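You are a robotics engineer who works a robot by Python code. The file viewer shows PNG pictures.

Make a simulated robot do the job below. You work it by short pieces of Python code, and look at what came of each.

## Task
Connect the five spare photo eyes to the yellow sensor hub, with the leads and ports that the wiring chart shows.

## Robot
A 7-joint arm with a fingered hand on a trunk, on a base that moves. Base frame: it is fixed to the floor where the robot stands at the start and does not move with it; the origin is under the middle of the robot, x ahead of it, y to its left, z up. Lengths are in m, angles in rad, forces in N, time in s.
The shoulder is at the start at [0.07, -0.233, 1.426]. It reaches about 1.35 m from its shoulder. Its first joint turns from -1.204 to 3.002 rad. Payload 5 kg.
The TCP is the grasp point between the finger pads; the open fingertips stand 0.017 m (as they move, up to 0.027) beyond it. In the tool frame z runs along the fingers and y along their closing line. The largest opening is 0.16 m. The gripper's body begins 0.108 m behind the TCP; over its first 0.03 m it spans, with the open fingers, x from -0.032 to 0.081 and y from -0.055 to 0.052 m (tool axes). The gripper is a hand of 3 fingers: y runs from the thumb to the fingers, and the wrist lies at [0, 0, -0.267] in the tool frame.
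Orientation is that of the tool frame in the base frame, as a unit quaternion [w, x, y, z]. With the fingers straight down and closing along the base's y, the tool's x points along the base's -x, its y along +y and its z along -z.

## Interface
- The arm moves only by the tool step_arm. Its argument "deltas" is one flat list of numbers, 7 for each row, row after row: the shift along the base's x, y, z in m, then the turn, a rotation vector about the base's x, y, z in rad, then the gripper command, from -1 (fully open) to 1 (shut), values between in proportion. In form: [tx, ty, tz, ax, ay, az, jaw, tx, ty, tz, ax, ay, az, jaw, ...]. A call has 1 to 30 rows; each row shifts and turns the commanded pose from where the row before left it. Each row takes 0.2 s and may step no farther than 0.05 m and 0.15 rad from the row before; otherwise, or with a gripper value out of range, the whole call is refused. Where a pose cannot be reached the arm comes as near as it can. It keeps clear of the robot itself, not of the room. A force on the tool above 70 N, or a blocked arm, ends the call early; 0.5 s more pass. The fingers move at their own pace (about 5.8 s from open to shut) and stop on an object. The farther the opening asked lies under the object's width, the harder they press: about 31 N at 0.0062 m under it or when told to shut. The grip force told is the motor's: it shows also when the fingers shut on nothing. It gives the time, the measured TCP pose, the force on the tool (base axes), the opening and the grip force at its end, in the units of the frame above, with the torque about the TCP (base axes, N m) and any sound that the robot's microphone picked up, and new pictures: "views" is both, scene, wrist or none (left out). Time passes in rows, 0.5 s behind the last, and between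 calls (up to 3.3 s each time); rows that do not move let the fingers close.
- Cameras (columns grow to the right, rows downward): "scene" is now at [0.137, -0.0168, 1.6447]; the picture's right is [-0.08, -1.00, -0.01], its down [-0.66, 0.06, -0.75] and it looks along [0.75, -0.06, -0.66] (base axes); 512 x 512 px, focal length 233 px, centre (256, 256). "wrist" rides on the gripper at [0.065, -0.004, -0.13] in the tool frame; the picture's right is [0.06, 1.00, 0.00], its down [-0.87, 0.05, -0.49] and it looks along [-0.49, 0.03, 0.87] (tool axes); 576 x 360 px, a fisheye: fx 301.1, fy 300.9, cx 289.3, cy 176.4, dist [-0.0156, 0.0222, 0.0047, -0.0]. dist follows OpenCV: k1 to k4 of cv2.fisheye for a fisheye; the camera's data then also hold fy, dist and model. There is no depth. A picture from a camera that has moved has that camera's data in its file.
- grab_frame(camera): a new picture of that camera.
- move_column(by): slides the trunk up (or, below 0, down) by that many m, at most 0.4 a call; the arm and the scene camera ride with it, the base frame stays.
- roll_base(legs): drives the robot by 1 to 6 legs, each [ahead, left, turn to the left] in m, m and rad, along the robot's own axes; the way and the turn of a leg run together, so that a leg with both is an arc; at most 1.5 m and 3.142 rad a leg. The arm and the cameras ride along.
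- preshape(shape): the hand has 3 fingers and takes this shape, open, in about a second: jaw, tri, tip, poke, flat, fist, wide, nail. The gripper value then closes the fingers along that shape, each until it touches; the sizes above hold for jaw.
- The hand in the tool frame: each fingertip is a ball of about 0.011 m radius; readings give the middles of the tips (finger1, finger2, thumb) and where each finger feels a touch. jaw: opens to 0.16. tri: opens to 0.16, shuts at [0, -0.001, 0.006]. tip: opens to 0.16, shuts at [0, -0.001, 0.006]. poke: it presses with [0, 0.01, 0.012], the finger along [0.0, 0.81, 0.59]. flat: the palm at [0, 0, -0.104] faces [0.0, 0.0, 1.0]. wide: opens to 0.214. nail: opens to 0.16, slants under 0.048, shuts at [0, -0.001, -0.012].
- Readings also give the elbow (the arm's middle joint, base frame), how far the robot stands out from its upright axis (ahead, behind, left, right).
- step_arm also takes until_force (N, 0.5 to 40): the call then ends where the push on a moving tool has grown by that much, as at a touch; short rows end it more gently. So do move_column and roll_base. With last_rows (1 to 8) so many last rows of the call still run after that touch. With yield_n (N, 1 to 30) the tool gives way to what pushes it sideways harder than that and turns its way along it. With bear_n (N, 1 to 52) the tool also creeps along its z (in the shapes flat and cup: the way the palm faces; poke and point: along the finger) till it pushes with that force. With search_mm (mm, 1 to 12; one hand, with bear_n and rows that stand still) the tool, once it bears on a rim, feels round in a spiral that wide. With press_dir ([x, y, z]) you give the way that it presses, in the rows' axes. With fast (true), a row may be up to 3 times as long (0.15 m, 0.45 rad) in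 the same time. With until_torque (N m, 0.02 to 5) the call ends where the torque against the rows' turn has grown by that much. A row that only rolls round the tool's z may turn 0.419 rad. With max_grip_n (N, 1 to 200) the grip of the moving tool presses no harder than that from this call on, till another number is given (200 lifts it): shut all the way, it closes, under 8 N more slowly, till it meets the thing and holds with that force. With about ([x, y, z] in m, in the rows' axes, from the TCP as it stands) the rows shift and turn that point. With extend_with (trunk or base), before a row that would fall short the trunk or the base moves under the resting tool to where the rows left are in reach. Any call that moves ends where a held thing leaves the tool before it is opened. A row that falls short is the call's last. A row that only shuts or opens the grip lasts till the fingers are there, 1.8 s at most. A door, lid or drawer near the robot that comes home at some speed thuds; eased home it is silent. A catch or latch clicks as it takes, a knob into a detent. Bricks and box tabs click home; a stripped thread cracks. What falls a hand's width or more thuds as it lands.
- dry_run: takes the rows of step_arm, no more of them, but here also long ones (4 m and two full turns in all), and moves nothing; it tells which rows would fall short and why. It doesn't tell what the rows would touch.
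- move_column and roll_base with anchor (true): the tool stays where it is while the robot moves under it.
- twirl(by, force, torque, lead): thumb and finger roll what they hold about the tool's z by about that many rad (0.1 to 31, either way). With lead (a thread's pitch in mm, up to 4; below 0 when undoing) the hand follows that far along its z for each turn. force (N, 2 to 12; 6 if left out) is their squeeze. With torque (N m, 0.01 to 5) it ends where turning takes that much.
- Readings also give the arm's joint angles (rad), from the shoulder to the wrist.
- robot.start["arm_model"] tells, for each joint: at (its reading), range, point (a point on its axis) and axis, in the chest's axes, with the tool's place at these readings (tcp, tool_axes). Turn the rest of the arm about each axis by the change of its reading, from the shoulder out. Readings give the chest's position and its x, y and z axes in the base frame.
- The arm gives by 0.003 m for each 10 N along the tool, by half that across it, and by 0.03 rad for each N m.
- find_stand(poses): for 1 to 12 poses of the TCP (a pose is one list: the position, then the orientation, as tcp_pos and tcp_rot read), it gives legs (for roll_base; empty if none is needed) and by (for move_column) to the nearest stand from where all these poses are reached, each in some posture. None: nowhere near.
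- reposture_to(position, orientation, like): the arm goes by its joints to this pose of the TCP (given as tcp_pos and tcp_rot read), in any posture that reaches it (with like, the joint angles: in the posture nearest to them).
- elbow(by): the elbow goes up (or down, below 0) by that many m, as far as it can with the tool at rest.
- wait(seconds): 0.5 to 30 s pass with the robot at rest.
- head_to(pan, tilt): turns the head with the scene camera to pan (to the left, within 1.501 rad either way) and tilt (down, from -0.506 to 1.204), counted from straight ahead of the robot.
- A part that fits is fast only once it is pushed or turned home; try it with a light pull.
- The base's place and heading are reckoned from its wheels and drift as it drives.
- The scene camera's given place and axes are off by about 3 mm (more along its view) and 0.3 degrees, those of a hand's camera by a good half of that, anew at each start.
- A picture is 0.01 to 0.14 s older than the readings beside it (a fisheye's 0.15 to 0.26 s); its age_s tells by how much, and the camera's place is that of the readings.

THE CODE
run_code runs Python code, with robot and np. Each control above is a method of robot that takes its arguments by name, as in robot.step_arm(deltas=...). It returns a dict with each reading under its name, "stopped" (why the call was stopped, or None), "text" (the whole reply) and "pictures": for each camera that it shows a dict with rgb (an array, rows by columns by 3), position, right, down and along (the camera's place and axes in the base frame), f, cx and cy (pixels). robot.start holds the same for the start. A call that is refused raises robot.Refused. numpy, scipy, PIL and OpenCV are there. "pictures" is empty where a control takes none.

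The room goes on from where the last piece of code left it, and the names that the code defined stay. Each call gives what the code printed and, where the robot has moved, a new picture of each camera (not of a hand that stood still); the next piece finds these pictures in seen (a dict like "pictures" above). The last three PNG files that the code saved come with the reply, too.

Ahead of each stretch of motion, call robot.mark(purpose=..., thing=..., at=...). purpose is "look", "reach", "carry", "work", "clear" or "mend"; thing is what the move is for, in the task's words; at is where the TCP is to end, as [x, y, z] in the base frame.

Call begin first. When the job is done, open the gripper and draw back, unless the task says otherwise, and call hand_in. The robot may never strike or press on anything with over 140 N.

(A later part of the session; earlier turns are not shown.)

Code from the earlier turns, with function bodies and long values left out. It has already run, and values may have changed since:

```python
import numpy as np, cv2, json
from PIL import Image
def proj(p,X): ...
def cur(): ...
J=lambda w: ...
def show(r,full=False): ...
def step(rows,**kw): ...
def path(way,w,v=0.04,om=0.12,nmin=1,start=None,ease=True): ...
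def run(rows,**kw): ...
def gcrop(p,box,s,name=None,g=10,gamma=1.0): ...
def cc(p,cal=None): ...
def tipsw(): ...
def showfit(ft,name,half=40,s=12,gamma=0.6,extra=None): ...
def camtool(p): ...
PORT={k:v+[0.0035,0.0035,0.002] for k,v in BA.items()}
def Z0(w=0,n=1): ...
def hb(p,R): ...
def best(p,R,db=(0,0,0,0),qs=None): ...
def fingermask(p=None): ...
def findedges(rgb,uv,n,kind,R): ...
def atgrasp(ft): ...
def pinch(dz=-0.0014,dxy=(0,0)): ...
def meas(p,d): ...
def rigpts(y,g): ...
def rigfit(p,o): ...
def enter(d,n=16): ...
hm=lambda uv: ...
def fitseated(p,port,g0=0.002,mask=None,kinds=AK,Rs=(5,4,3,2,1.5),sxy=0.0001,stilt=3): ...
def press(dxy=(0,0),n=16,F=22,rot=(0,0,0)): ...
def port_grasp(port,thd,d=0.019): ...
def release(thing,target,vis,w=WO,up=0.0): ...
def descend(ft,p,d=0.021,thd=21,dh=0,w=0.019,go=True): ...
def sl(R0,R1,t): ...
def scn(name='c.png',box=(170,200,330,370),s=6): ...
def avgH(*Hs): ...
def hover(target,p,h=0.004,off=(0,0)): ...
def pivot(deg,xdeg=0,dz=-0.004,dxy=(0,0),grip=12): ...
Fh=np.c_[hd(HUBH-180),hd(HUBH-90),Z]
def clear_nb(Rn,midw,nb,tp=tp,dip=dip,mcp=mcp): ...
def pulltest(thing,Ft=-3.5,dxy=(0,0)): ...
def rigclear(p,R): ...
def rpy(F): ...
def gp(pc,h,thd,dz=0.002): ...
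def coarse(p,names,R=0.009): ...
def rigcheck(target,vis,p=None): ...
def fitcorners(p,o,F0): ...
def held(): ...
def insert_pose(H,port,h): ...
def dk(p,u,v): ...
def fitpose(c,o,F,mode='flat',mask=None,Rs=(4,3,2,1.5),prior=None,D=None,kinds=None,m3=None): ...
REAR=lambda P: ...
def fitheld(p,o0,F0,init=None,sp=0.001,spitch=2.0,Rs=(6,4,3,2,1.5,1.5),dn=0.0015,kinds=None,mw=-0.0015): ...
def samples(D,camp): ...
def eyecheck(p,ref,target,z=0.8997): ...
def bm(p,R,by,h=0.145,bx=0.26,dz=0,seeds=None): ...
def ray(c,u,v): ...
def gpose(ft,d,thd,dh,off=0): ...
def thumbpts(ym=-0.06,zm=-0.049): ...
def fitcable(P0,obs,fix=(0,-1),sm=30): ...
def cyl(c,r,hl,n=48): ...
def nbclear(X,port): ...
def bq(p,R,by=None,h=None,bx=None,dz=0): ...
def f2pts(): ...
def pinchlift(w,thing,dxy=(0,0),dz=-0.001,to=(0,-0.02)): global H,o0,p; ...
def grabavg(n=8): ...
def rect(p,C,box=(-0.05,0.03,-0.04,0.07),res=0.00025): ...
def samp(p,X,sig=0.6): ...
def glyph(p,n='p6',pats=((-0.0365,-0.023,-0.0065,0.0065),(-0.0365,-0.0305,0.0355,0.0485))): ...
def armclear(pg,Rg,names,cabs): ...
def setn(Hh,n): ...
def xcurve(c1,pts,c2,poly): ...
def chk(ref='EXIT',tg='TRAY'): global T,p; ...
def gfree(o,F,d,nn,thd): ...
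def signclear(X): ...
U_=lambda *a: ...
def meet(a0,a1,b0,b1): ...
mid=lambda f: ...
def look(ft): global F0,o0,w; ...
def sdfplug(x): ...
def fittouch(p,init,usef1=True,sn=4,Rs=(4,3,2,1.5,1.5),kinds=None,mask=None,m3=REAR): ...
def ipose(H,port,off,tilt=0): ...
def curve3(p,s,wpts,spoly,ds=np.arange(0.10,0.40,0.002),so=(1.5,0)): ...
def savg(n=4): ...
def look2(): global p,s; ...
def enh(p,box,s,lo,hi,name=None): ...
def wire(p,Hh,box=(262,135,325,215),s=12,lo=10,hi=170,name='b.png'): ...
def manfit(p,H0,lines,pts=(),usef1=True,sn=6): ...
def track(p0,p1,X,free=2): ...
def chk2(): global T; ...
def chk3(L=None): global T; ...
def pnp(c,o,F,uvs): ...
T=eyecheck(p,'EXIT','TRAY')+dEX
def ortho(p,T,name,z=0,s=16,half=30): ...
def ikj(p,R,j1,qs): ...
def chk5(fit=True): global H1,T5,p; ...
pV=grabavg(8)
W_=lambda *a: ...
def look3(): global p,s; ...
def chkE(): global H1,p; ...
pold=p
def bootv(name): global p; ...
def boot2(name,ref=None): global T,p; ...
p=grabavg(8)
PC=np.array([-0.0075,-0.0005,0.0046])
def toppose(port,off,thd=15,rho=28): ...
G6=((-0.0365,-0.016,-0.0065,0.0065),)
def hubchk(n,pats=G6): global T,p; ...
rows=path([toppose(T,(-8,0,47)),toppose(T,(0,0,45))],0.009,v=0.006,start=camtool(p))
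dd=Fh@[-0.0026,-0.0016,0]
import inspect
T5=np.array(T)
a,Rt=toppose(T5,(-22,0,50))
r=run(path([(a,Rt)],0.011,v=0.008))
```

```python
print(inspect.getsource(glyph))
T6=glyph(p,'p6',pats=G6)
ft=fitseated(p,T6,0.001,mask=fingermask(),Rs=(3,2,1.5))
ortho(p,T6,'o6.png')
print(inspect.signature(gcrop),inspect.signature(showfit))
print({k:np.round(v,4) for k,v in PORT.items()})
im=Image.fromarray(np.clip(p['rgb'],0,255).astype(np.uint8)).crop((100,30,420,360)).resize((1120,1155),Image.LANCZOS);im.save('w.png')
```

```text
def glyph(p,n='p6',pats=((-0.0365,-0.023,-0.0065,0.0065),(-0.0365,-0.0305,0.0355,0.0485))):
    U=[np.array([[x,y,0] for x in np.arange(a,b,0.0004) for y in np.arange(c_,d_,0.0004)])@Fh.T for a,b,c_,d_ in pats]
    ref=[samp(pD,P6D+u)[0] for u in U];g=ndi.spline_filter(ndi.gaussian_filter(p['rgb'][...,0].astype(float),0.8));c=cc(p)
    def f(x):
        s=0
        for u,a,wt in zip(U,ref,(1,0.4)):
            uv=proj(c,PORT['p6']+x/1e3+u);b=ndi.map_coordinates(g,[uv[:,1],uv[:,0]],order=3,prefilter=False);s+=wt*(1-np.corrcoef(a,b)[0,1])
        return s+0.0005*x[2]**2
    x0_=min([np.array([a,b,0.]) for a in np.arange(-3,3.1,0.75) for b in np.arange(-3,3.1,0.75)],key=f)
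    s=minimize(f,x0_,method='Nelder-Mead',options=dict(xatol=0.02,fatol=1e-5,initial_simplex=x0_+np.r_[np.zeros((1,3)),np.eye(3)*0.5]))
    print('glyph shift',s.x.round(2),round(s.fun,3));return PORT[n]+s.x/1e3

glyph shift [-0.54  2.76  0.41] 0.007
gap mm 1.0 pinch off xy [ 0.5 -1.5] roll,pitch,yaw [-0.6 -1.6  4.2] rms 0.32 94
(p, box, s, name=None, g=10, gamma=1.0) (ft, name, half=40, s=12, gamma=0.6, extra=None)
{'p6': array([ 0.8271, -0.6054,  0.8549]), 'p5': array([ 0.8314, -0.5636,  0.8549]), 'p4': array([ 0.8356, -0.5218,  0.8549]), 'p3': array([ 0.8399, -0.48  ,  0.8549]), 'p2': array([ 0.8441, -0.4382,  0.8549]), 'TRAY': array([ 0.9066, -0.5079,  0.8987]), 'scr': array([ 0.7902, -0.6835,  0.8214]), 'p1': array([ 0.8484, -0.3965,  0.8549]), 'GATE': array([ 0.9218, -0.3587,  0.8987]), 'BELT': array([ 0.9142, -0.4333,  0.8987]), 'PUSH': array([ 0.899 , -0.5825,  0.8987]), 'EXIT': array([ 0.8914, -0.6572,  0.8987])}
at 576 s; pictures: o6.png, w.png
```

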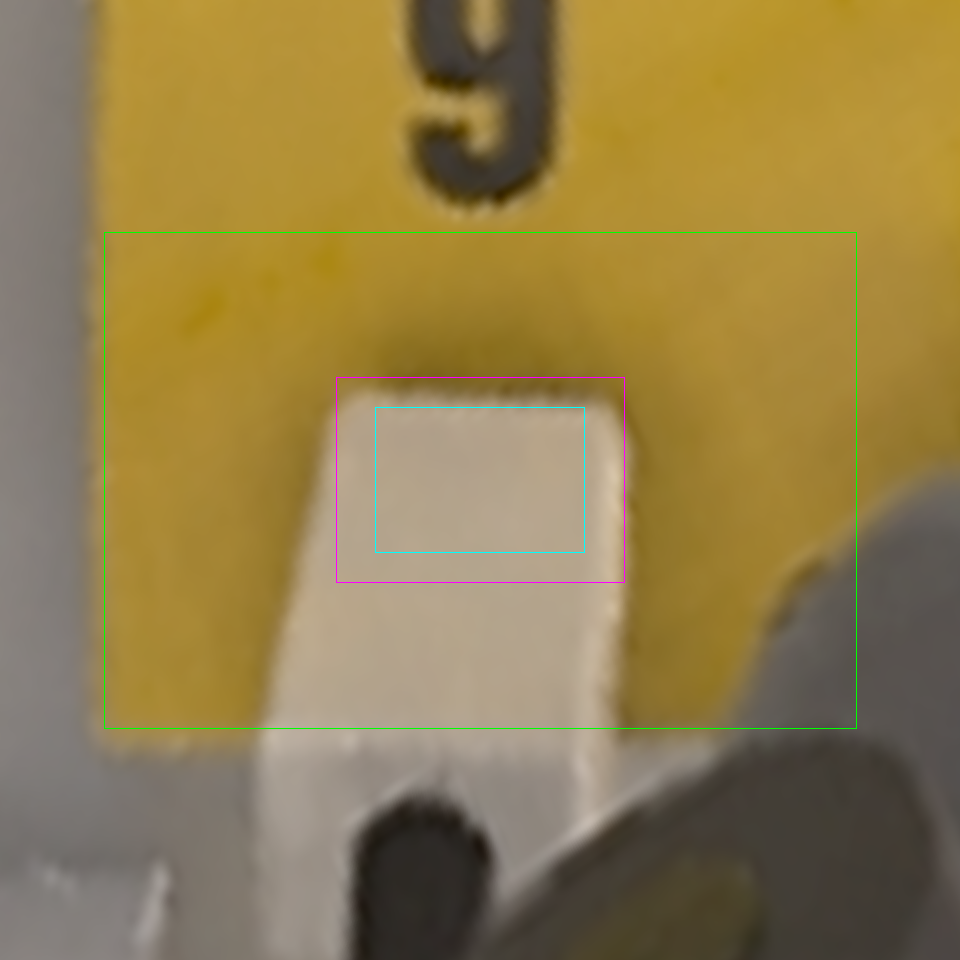

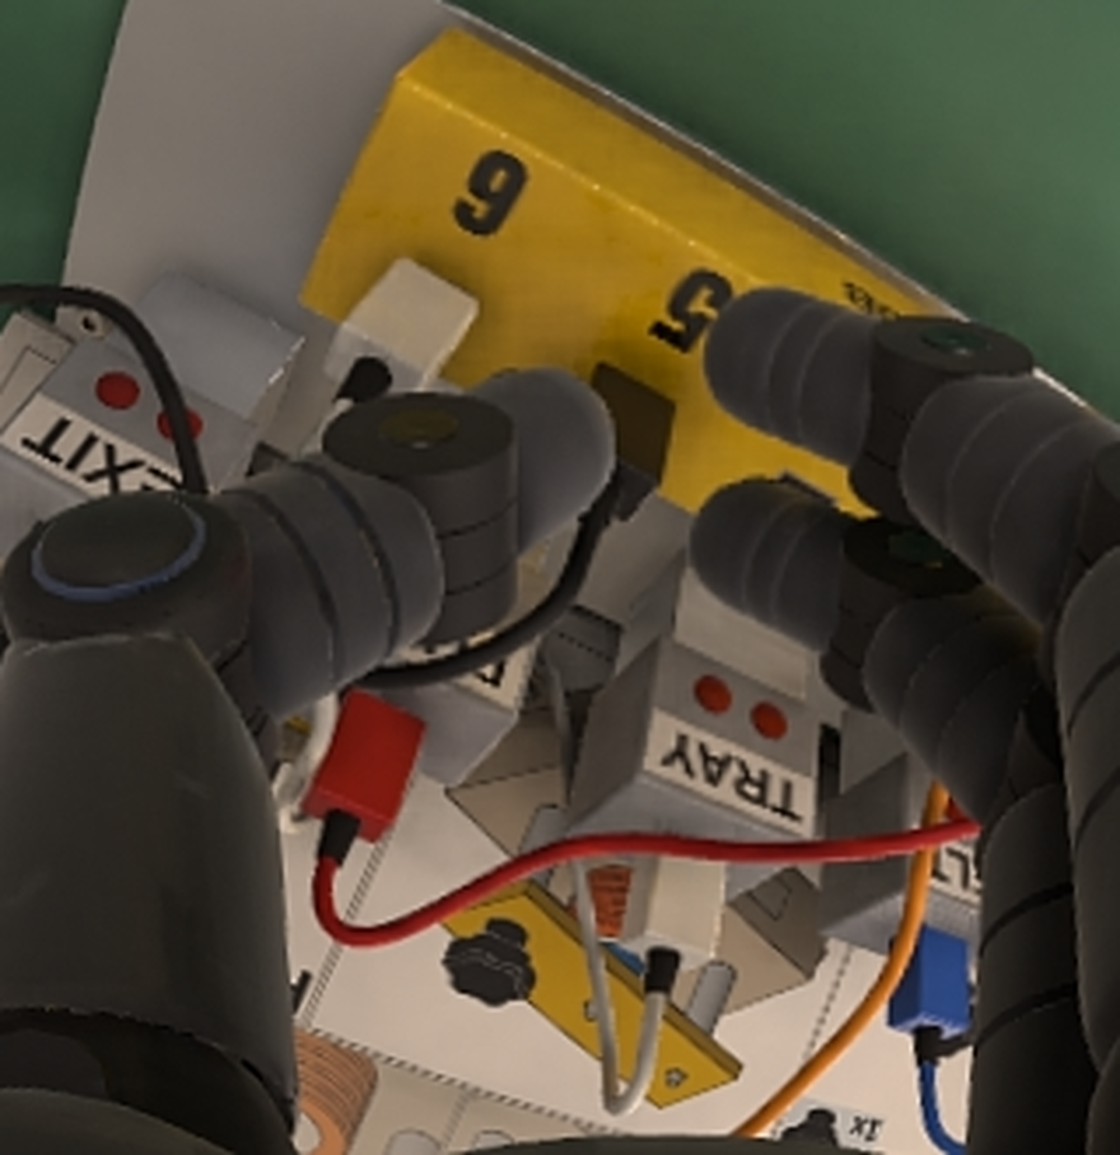

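```python
a1,Rt=toppose(T6,(-24,20,51));a2,_=toppose(T6,(-22,-1,50));a3,_=toppose(T6,(-9,-3.5,47))
robot.mark(purpose="reach",thing="white lead's plug in port 6",at=[float(x) for x in a3])
r=run(path([(a1,Rt),(a2,Rt),(a3,Rt)],0.011,v=0.009,start=camtool(p)));show(r)
hubchk('p6')
im=Image.fromarray(np.clip(p['rgb'],0,255).astype(np.uint8)).crop((130,30,450,360)).resize((1120,1155),Image.LANCZOS);im.save('w.png')
```

```text
t: 577.8; stopped: None; tcp_pos: [0.8089, -0.6095, 0.9063]; tcp_rot: [0.124, -0.186, 0.974, -0.038]; wrist_force: [0.1, -0.3, 0.3]; moment: [0.0, -0.02, -0.02]; width: 0.012; finger_force: 0.0; joint angles: [1.063, 1.693, -1.836, 1.372, -0.552, 0.182, -0.431]; elbow: [0.4168, -0.4474, 1.5377]; fingertips: [[0.0146, 0.0161, 0.0064], [-0.0151, 0.0163, 0.0057], [0.0, -0.018, 0.0042]]; joints allow a turn about the tool's z of: [3.491, -2.618]
glyph shift [ 0.36  1.89 -0.79] 0.194
fingers [[-35.9, -0.6, 40.8], [-10.8, 13.5, 48.2], [-8.6, -23.9, 50.3]] by cam [-9.9 -3.9 48.6]
at 578 s; pictures: scene, wrist, w.png
```

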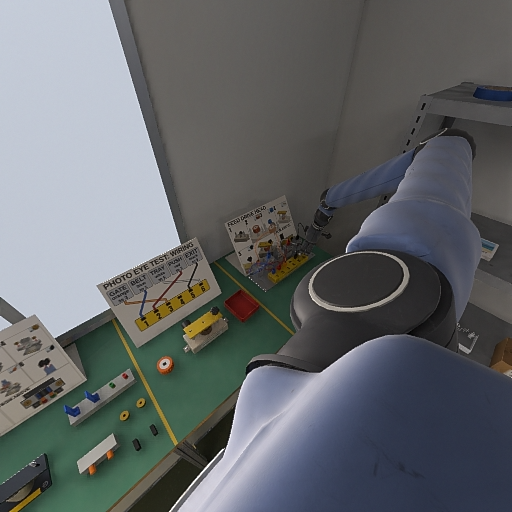

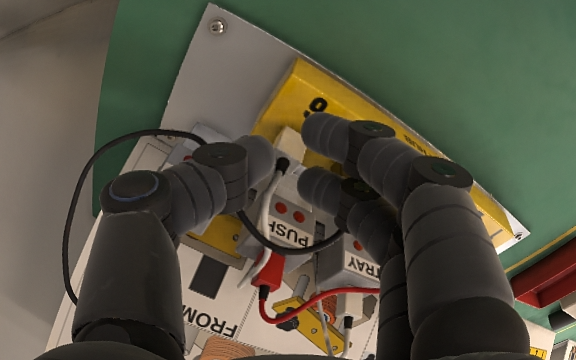

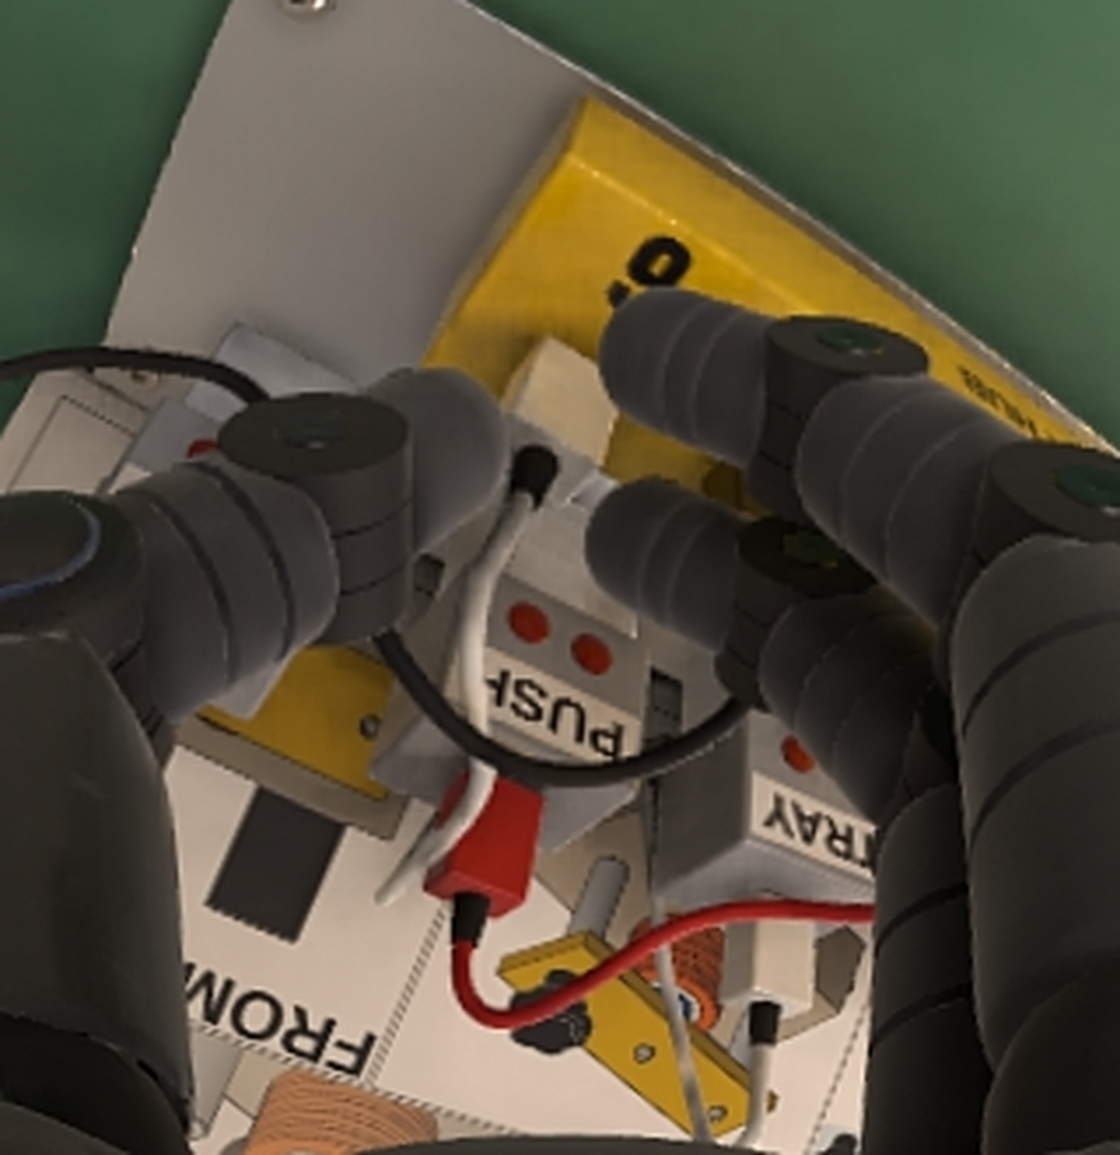

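```python
T=T6
pc,Rc=camtool(p)
print('pinch by cam',(1e3*(pc+Rc@PC-T)@Fh).round(1),'PC',PC)
c=cc(p)
for z in (0,28,30,32,34,40,44,46):
    print(z,((proj(c,T+Fh@np.array([0.5*z/20,-1.5*z/20,z+1])/1e3)-[130,30]+0.5)*3.5).round(0))
ft=fitseated(p,T6,0.001,mask=fingermask(),Rs=(3,2,1.5))
showfit(ft,'f.png')
```

```text
pinch by cam [-8.9 -4.7 47.4] PC [-0.0075 -0.0005  0.0046]
0 [576. 380.]
28 [542. 472.]
30 [539. 480.]
32 [536. 487.]
34 [534. 495.]
40 [525. 519.]
44 [519. 536.]
46 [516. 545.]
gap mm 1.9 pinch off xy [0.5 0.2] roll,pitch,yaw [-1.4 -1.3 -0.7] rms 0.61 55
at 578 s; pictures: f.png
```

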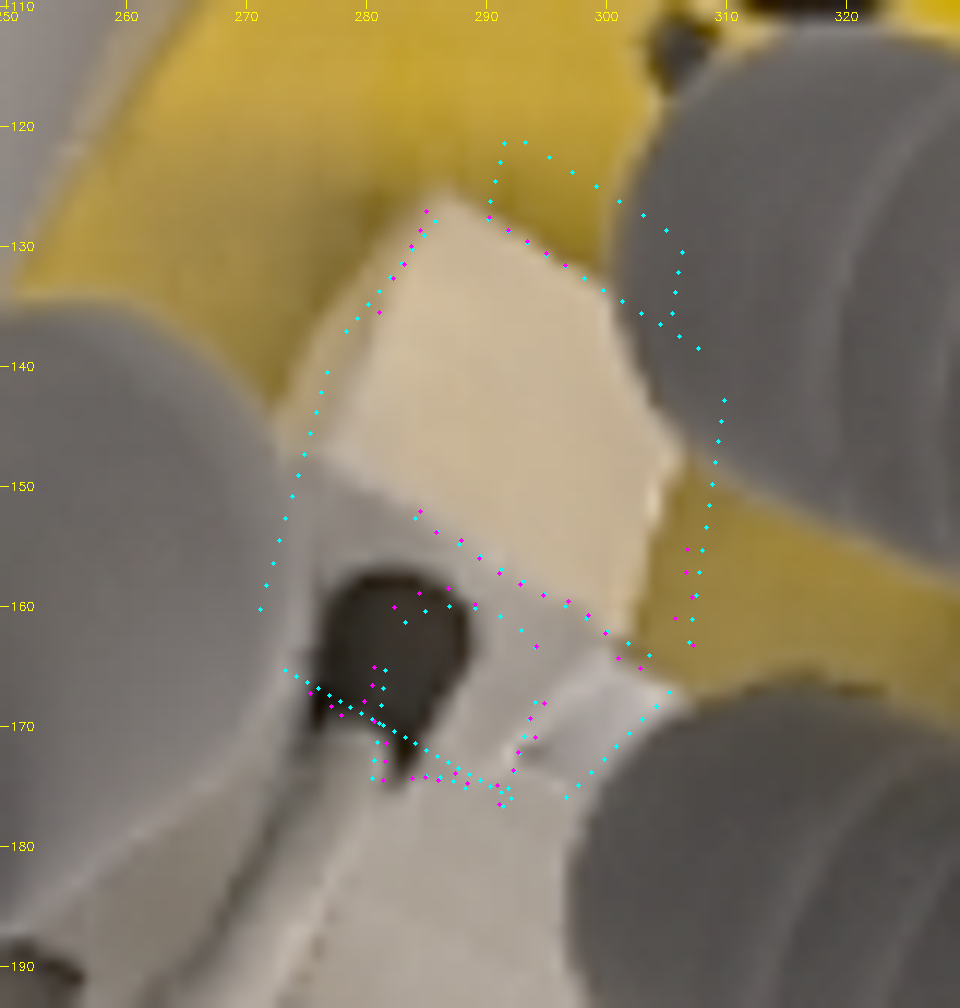

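```python
a,Rt=toppose(T,(-0.5,-3,45))
robot.mark(purpose="work",thing="white lead's plug in port 6",at=[float(x) for x in toppose(T,(0,-2,40))[0]])
r=run(path([(a,Rc)],0.011,v=0.004,start=camtool(p)));show(r)
r=step(Z0(0,2),max_grip_n=3);show(r)
p=grabavg(3);pc,Rc=camtool(p)
print('pinch by cam',(1e3*(pc+Rc@PC-T)@Fh).round(1),'fingers',(1e3*(tipsw()-T)@Fh).round(1).tolist())
im=Image.fromarray(np.clip(p['rgb'],0,255).astype(np.uint8)).crop((200,90,380,270)).resize((900,900),Image.LANCZOS);im.save('w.png')
```

```text
t: 578.8; stopped: None; tcp_pos: [0.819, -0.6084, 0.9023]; tcp_rot: [0.124, -0.186, 0.974, -0.038]; wrist_force: [0.4, 0.1, 0.0]; moment: [-0.02, 0.01, 0.0]; width: 0.012; finger_force: 0.1; joint angles: [1.063, 1.679, -1.833, 1.36, -0.555, 0.182, -0.428]; elbow: [0.4255, -0.4474, 1.5369]; fingertips: [[0.0146, 0.0161, 0.0064], [-0.0151, 0.0163, 0.0057], [0.0, -0.018, 0.0042]]; joints allow a turn about the tool's z of: [3.491, -2.618]
t: 580.1; stopped: None; tcp_pos: [0.8191, -0.6084, 0.9027]; tcp_rot: [0.125, -0.186, 0.974, -0.039]; wrist_force: [-0.3, -0.3, 2.3]; moment: [0.02, -0.02, 0.01]; width: 0.0; finger_force: 2.7; joint angles: [1.063, 1.679, -1.833, 1.358, -0.555, 0.182, -0.428]; elbow: [0.4255, -0.4474, 1.5369]; mean force: [0.08, -0.02, 0.77]; fingertips: [[0.0157, 0.0045, 0.0064], [-0.0153, 0.0096, 0.0069], [0.0009, -0.009, 0.0062]]; touch: [None, [-0.0086, 0.0032, 0.0122], None]; joints allow a turn about the tool's z of: [3.491, -2.618]
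pinch by cam [-1.  -3.9 44.7] fingers [[-20.6, -9.9, 37.1], [3.7, 9.1, 43.1], [-1.9, -14.9, 42.3]]
at 580 s; pictures: scene, wrist, w.png
```

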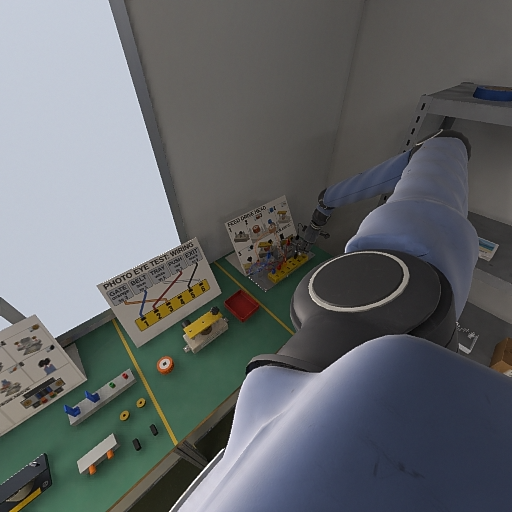

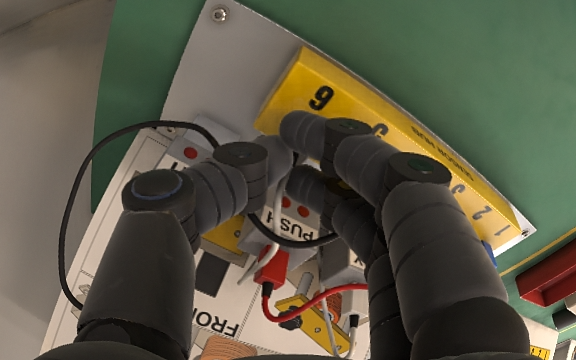

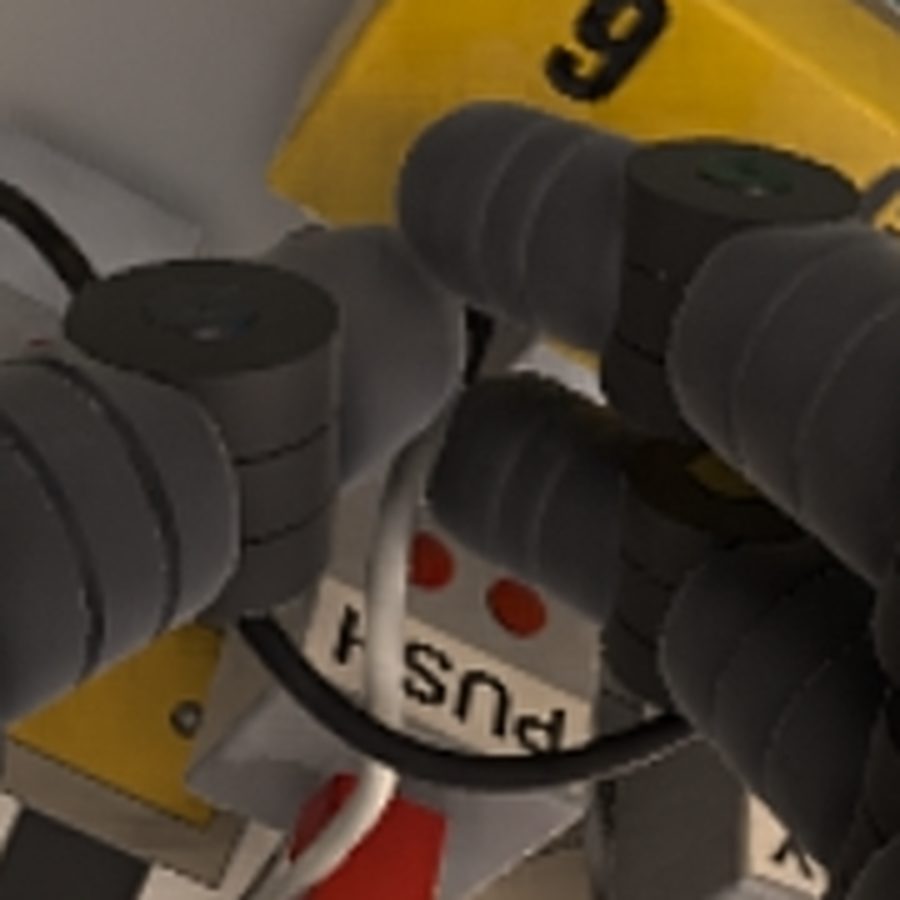

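```python
d=Fh@np.array([0,0.15,-1])/1e3
r=step(np.array([np.r_[d,0,0,0,J(0)]]*13),until_force=19);show(r);print(r['text'][-300:])
p=grabavg(3);pc,Rc=camtool(p)
print('pinch by cam',(1e3*(pc+Rc@PC-T)@Fh).round(1),'fingers',(1e3*(tipsw()-T)@Fh).round(1).tolist())
im=Image.fromarray(np.clip(p['rgb'],0,255).astype(np.uint8)).crop((200,90,380,270)).resize((900,900),Image.LANCZOS);im.save('w.png')
```

```text
t: 583.2; stopped: stopped in row 13: the force on the tool changed by as much as was asked; the commanded pose now lies on the row's line, as far along as the tool got; tcp_pos: [0.8175, -0.6075, 0.9013]; tcp_rot: [0.129, -0.188, 0.973, -0.038]; wrist_force: [-0.1, 0.0, 7.1]; moment: [0.04, -0.04, 0.02]; width: 0.0; finger_force: 3.4; joint angles: [1.051, 1.677, -1.836, 1.354, -0.532, 0.192, -0.422]; elbow: [0.4225, -0.4472, 1.534]; fingertips: [[0.0153, 0.0038, 0.0076], [-0.015, 0.008, 0.0067], [0.0, -0.0077, 0.0065]]; touch: [None, [-0.0102, 0.0029, 0.0099], [-0.001, -0.0011, 0.0088]]; joints allow a turn about the tool's z of: [3.491, -2.618]; stopped in row 13: the force on the tool changed by as much as was asked; the commanded pose now lies on the row's line, as far along as the tool got
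sition: [0.2632, 0.3221, 1.5301]
chest axes: [[0.9887, 0.15, -0.001], [-0.15, 0.9887, 0.0069], [0.0021, -0.0067, 1.0]]
head pan, tilt: [-0.998, 0.752]
stopped in row 13: the force on the tool changed by as much as was asked; the commanded pose now lies on the row's line, as far along as the tool got
pinch by cam [-0.8 -3.2 42. ] fingers [[-21.2, -9.7, 34.6], [2.4, 8.3, 42.1], [-3.3, -12.6, 40.7]]
at 583 s; pictures: scene, wrist, w.png
```

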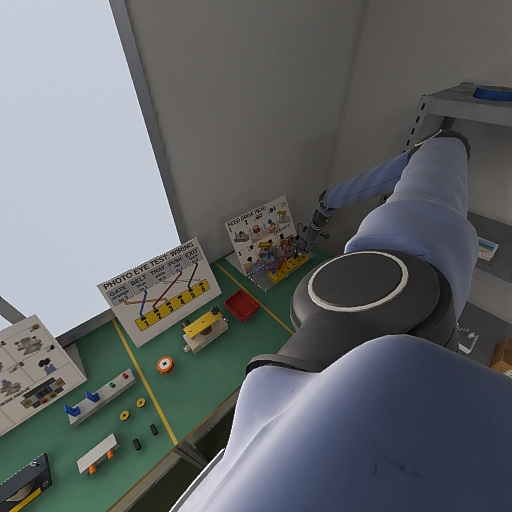

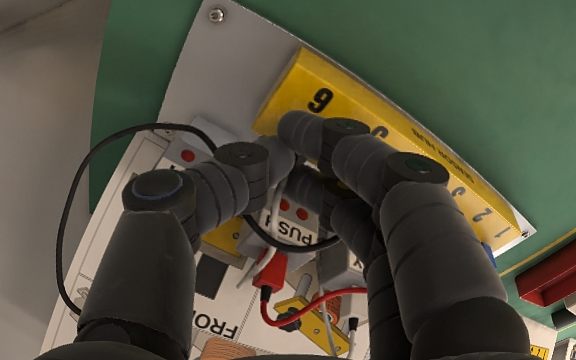

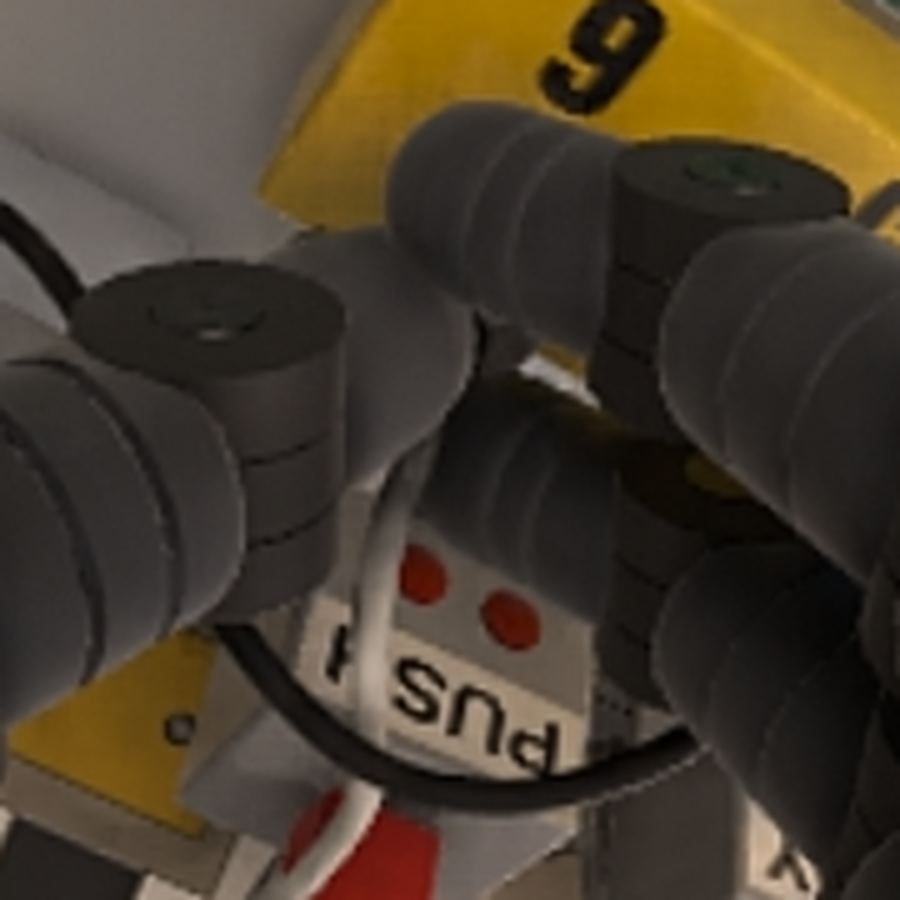

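```python
a1,Rt=toppose(T6,(-24,-2,51));a2,_=toppose(T6,(-40,40,66))
robot.mark(purpose="clear",thing="white lead's plug in port 6",at=[float(x) for x in a2])
r=step([[0,0,0.002,0,0,0,J(0.012)],[0,0,0,0,0,0,J(0.012)]])
r=run(path([(a1,Rt),(a2,Rt)],0.012,v=0.012));show(r)
hubchk('p6');pC6=p;TC6=T
ft=fitseated(p,T,0.001,mask=fingermask(),Rs=(3,2,1.5))
ortho(p,T,'o6.png')
im=Image.fromarray(np.clip(p['rgb'],0,255).astype(np.uint8)).crop((100,30,420,360)).resize((1120,1155),Image.LANCZOS);im.save('w.png')
```

```text
t: 585.9; stopped: None; tcp_pos: [0.7824, -0.5605, 0.9223]; tcp_rot: [0.125, -0.187, 0.974, -0.039]; wrist_force: [0.8, 0.3, -0.9]; moment: [-0.02, -0.02, -0.02]; width: 0.0119; finger_force: 0.0; joint angles: [1.031, 1.768, -1.794, 1.546, -0.553, 0.087, -0.391]; elbow: [0.381, -0.4501, 1.5636]; fingertips: [[0.0152, 0.0169, 0.0061], [-0.0146, 0.0171, 0.0058], [0.0003, -0.0172, 0.0052]]; joints allow a turn about the tool's z of: [3.491, -2.618]
glyph shift [-1.84  2.67 -0.03] 0.01
fingers [[-66.3, 45.1, 56.0], [-41.0, 59.2, 63.1], [-38.3, 22.0, 64.5]] by cam [-39.6  40.   63.6]
gap mm -0.8 pinch off xy [0.7 0.3] roll,pitch,yaw [-4.4 -1.7 -0.7] rms 0.35 75
at 586 s; pictures: scene, wrist, o6.png, w.png
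```

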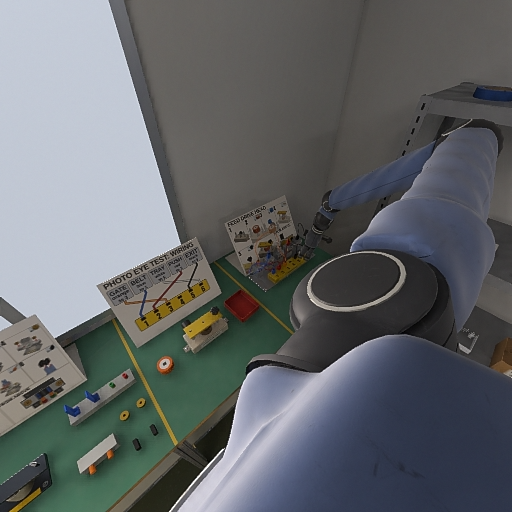

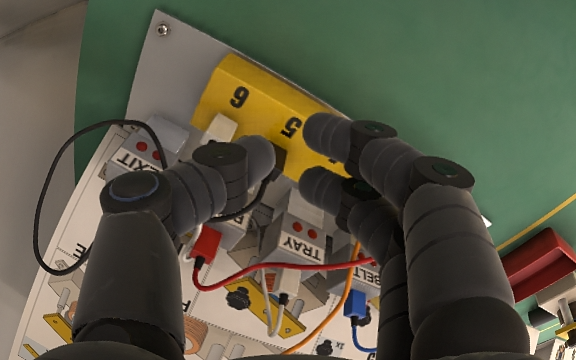

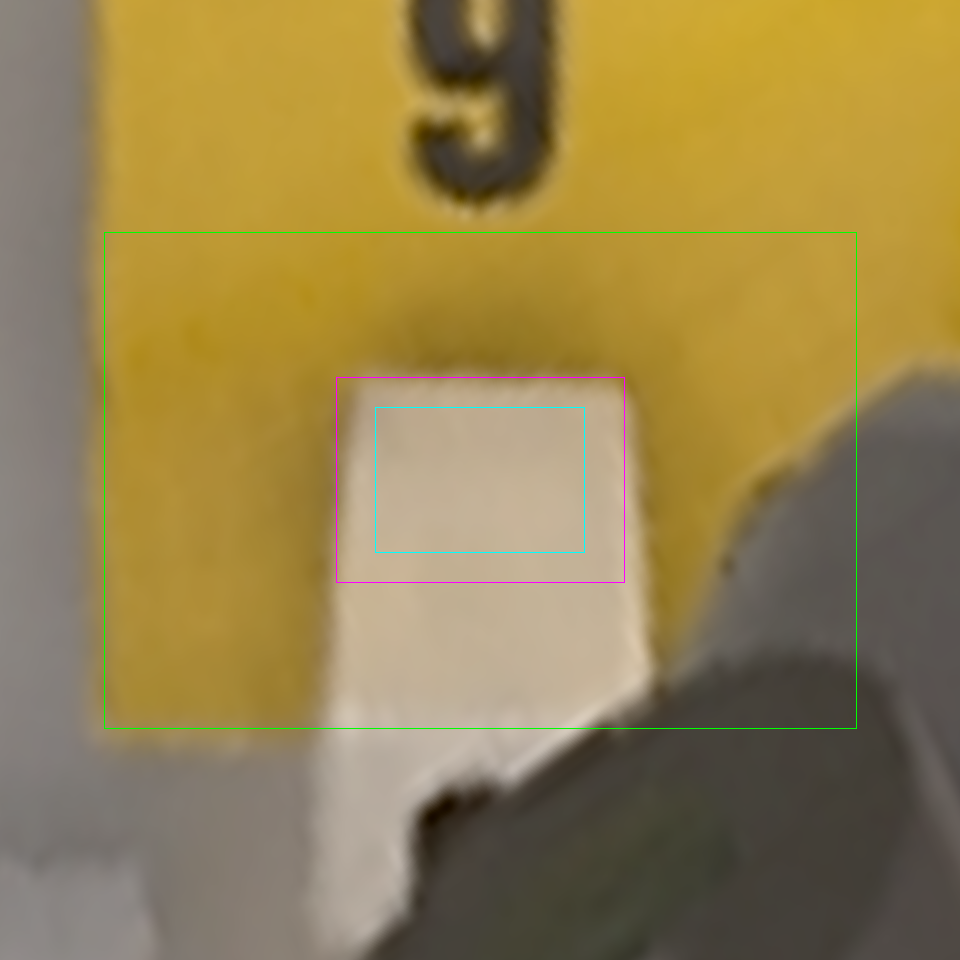

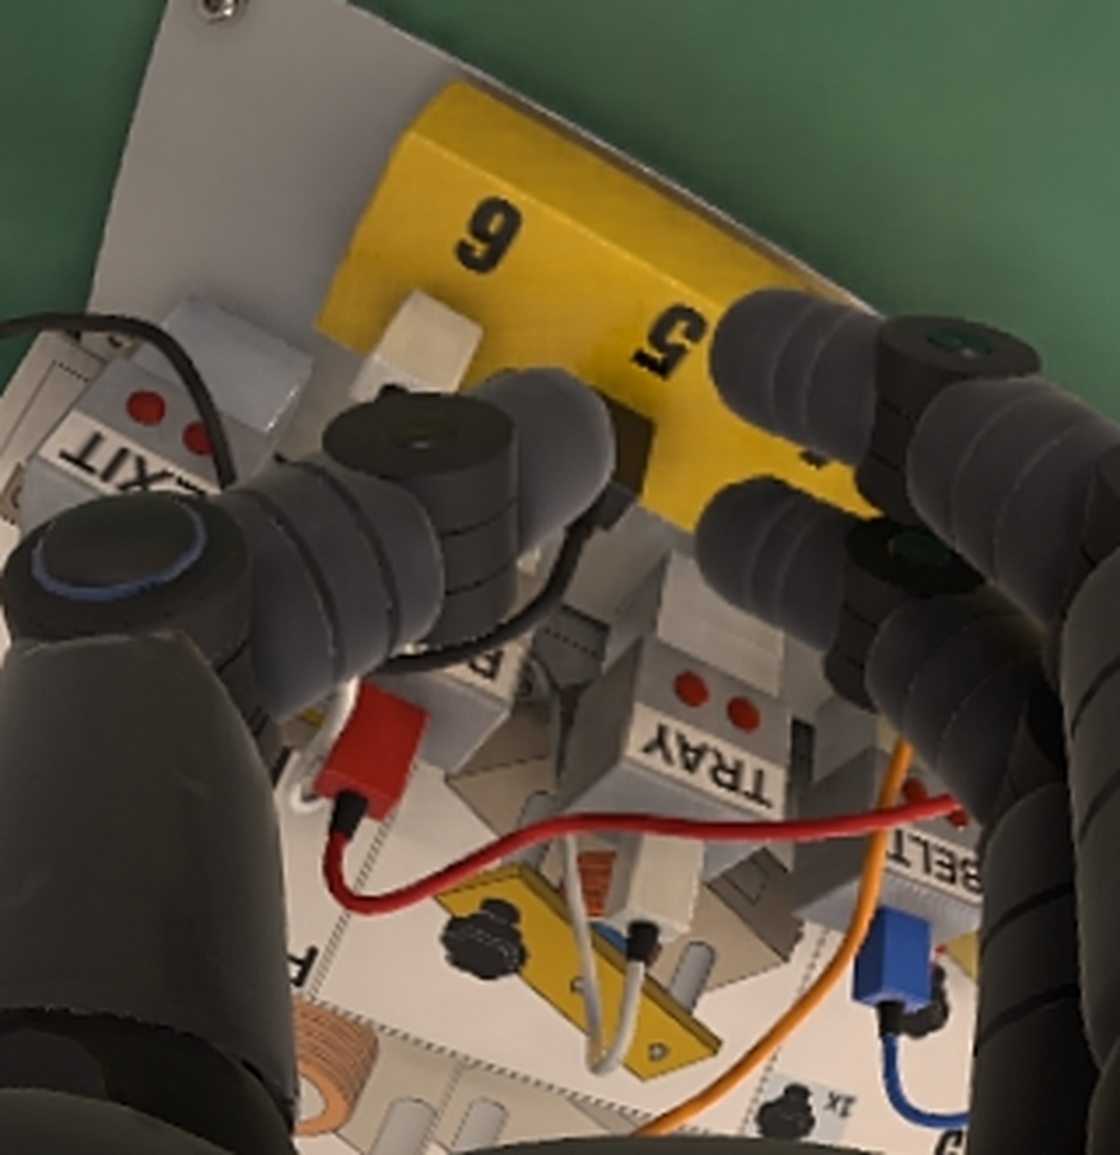

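```python
for k,v in list(globals().items()):
    if isinstance(v,dict) and 'rgb' in v:
        print(k,np.array(v['rgb']).shape,np.round(v['position'],3),np.round(v['along'],2))
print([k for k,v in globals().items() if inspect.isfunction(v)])
```

```text
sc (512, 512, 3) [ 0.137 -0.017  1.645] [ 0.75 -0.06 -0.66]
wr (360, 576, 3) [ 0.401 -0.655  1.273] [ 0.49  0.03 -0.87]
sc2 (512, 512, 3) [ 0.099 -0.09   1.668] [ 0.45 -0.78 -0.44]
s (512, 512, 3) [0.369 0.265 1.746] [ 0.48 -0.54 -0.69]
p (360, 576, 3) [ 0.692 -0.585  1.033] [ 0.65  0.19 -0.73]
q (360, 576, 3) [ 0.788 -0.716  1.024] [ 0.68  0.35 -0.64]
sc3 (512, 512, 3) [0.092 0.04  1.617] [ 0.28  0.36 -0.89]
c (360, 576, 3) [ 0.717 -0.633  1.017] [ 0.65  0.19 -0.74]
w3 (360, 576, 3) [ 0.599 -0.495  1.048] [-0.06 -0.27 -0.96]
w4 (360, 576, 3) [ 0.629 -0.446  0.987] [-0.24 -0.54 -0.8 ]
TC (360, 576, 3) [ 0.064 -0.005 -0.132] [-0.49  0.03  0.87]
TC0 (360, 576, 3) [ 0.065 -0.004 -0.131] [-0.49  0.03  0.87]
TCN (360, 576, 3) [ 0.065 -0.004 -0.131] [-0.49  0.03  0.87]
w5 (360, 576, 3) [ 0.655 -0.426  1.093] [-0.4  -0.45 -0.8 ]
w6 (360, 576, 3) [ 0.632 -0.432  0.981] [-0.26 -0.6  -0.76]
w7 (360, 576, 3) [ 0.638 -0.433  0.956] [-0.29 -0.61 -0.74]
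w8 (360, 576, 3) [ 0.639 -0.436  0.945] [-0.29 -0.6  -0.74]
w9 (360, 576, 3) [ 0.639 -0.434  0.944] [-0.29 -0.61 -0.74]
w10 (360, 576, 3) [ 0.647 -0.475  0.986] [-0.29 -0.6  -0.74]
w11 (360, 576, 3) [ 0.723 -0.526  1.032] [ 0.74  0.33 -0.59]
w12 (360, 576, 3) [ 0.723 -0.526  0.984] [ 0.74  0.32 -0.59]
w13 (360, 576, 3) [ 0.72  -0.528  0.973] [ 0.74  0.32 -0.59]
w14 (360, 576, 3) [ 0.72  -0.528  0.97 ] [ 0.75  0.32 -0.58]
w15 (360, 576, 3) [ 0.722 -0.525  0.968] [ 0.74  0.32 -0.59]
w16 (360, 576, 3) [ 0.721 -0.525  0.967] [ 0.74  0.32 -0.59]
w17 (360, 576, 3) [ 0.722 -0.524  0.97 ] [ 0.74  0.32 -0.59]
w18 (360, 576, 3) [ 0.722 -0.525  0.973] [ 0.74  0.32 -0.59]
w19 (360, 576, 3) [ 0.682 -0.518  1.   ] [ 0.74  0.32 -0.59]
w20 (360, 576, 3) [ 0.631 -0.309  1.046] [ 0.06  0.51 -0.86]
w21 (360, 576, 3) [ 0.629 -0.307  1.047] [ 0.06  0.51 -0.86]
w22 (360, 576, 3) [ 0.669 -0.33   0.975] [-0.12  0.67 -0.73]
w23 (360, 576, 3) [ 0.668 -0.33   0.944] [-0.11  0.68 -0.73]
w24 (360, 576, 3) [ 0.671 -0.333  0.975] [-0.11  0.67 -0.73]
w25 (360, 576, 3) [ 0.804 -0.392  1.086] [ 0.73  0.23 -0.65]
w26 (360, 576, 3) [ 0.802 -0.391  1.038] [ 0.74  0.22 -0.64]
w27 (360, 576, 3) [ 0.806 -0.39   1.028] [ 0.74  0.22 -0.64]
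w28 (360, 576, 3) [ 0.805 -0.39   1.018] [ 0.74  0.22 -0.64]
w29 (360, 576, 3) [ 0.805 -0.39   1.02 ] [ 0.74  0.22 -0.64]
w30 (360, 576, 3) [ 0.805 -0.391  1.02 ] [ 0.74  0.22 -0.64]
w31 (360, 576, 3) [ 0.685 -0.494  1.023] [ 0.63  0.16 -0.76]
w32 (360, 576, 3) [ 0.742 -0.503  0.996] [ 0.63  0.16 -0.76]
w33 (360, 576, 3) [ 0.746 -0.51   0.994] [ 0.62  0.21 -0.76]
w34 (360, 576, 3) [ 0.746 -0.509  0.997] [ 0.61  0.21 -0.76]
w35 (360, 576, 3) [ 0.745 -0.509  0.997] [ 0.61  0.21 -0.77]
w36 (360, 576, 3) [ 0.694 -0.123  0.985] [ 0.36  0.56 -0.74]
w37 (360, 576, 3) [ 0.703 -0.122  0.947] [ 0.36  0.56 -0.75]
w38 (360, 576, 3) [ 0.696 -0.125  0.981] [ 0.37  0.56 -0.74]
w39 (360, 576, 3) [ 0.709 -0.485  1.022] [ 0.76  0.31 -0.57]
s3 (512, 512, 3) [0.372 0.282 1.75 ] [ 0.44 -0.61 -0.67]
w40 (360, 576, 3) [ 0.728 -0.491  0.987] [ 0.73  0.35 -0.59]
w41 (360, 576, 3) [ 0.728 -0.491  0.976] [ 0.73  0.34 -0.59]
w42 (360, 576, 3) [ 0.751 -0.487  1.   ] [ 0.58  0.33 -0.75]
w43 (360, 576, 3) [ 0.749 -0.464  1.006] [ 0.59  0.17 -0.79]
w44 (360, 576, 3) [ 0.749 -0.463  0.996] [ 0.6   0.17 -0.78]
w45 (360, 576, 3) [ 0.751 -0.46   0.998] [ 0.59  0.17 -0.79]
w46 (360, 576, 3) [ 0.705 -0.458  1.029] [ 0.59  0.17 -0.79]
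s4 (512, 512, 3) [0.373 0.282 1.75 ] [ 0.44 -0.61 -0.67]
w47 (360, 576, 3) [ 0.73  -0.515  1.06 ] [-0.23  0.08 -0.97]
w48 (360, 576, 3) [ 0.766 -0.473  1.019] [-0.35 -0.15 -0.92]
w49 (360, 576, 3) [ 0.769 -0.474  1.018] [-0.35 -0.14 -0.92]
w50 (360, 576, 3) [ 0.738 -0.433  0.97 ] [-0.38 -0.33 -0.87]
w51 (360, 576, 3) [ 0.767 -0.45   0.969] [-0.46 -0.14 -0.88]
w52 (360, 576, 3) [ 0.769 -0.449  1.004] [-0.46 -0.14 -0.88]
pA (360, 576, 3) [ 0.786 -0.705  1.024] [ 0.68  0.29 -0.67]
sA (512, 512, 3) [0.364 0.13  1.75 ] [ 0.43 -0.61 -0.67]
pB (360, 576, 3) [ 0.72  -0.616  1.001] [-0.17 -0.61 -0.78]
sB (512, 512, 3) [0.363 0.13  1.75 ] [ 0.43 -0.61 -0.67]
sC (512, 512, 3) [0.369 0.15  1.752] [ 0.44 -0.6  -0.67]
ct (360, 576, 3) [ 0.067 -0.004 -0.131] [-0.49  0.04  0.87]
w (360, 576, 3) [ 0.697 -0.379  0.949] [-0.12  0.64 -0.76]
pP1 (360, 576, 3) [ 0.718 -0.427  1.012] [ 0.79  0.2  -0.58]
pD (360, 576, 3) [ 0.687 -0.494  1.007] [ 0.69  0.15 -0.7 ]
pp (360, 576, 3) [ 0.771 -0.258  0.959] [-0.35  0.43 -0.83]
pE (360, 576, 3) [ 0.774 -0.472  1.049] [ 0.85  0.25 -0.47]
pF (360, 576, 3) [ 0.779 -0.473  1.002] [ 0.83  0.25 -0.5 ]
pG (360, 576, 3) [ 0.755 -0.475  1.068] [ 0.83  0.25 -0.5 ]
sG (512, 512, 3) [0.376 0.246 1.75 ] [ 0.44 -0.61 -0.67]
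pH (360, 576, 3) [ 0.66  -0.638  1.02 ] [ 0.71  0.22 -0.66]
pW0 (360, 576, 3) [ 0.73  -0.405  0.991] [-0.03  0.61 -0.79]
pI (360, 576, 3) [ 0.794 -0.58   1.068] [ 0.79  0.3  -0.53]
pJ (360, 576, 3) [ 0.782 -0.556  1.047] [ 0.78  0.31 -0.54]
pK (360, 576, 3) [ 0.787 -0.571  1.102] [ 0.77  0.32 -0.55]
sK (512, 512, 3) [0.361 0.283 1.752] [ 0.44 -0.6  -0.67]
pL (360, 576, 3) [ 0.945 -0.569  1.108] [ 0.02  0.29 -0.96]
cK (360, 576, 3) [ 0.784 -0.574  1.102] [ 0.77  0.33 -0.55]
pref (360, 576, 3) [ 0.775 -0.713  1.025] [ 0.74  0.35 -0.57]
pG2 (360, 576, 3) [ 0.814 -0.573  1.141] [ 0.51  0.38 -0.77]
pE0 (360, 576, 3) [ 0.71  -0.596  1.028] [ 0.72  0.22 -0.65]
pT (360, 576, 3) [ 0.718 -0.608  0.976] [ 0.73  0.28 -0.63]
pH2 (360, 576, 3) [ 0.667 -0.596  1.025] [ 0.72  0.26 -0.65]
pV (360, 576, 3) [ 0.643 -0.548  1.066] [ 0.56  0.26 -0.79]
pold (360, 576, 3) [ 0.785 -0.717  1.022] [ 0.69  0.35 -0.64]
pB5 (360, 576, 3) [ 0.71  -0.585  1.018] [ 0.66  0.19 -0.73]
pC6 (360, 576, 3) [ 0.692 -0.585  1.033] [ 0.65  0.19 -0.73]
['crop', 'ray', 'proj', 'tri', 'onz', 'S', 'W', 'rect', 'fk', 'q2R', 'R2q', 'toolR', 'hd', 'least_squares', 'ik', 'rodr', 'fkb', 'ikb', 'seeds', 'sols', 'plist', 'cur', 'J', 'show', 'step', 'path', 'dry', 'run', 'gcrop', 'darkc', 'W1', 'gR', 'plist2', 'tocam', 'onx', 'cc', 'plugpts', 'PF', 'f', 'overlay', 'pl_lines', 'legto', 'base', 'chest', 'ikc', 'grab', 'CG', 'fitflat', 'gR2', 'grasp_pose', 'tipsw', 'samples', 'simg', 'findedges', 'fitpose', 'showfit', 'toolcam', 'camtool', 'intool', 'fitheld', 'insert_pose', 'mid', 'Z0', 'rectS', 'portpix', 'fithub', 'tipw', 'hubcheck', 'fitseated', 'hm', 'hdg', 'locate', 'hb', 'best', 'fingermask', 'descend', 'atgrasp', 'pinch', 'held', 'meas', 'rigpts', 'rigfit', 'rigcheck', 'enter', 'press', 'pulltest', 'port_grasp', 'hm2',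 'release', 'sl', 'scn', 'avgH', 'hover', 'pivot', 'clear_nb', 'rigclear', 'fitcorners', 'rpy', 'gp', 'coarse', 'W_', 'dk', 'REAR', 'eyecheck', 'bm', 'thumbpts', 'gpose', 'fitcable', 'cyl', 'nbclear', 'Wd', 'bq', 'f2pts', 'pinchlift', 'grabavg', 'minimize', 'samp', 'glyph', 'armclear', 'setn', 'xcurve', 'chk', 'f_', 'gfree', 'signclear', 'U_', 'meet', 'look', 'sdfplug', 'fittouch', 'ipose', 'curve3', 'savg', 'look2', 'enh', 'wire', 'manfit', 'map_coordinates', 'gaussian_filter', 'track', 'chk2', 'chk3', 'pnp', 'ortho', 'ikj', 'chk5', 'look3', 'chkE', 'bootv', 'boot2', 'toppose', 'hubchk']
at 586 s; pictures: none, as the robot has not moved
```

```python
def around(pp_,X,name,h=75,s=6):
    u=proj(cc(pp_),X);x0=int(max(0,min(576-2*h,u[0]-h)));y0=int(max(0,min(360-2*h,u[1]-h)))
    gcrop(pp_,(x0,y0,x0+2*h,y0+2*h),s,name,gamma=0.8)
X=PORT['TRAY']+[-0.02,0,0.03]
around(pC6,X,'a.png');around(pV,X,'b.png');around(pold,X,'c.png')
```

```text
at 586 s; pictures: a.png, b.png, c.png
```

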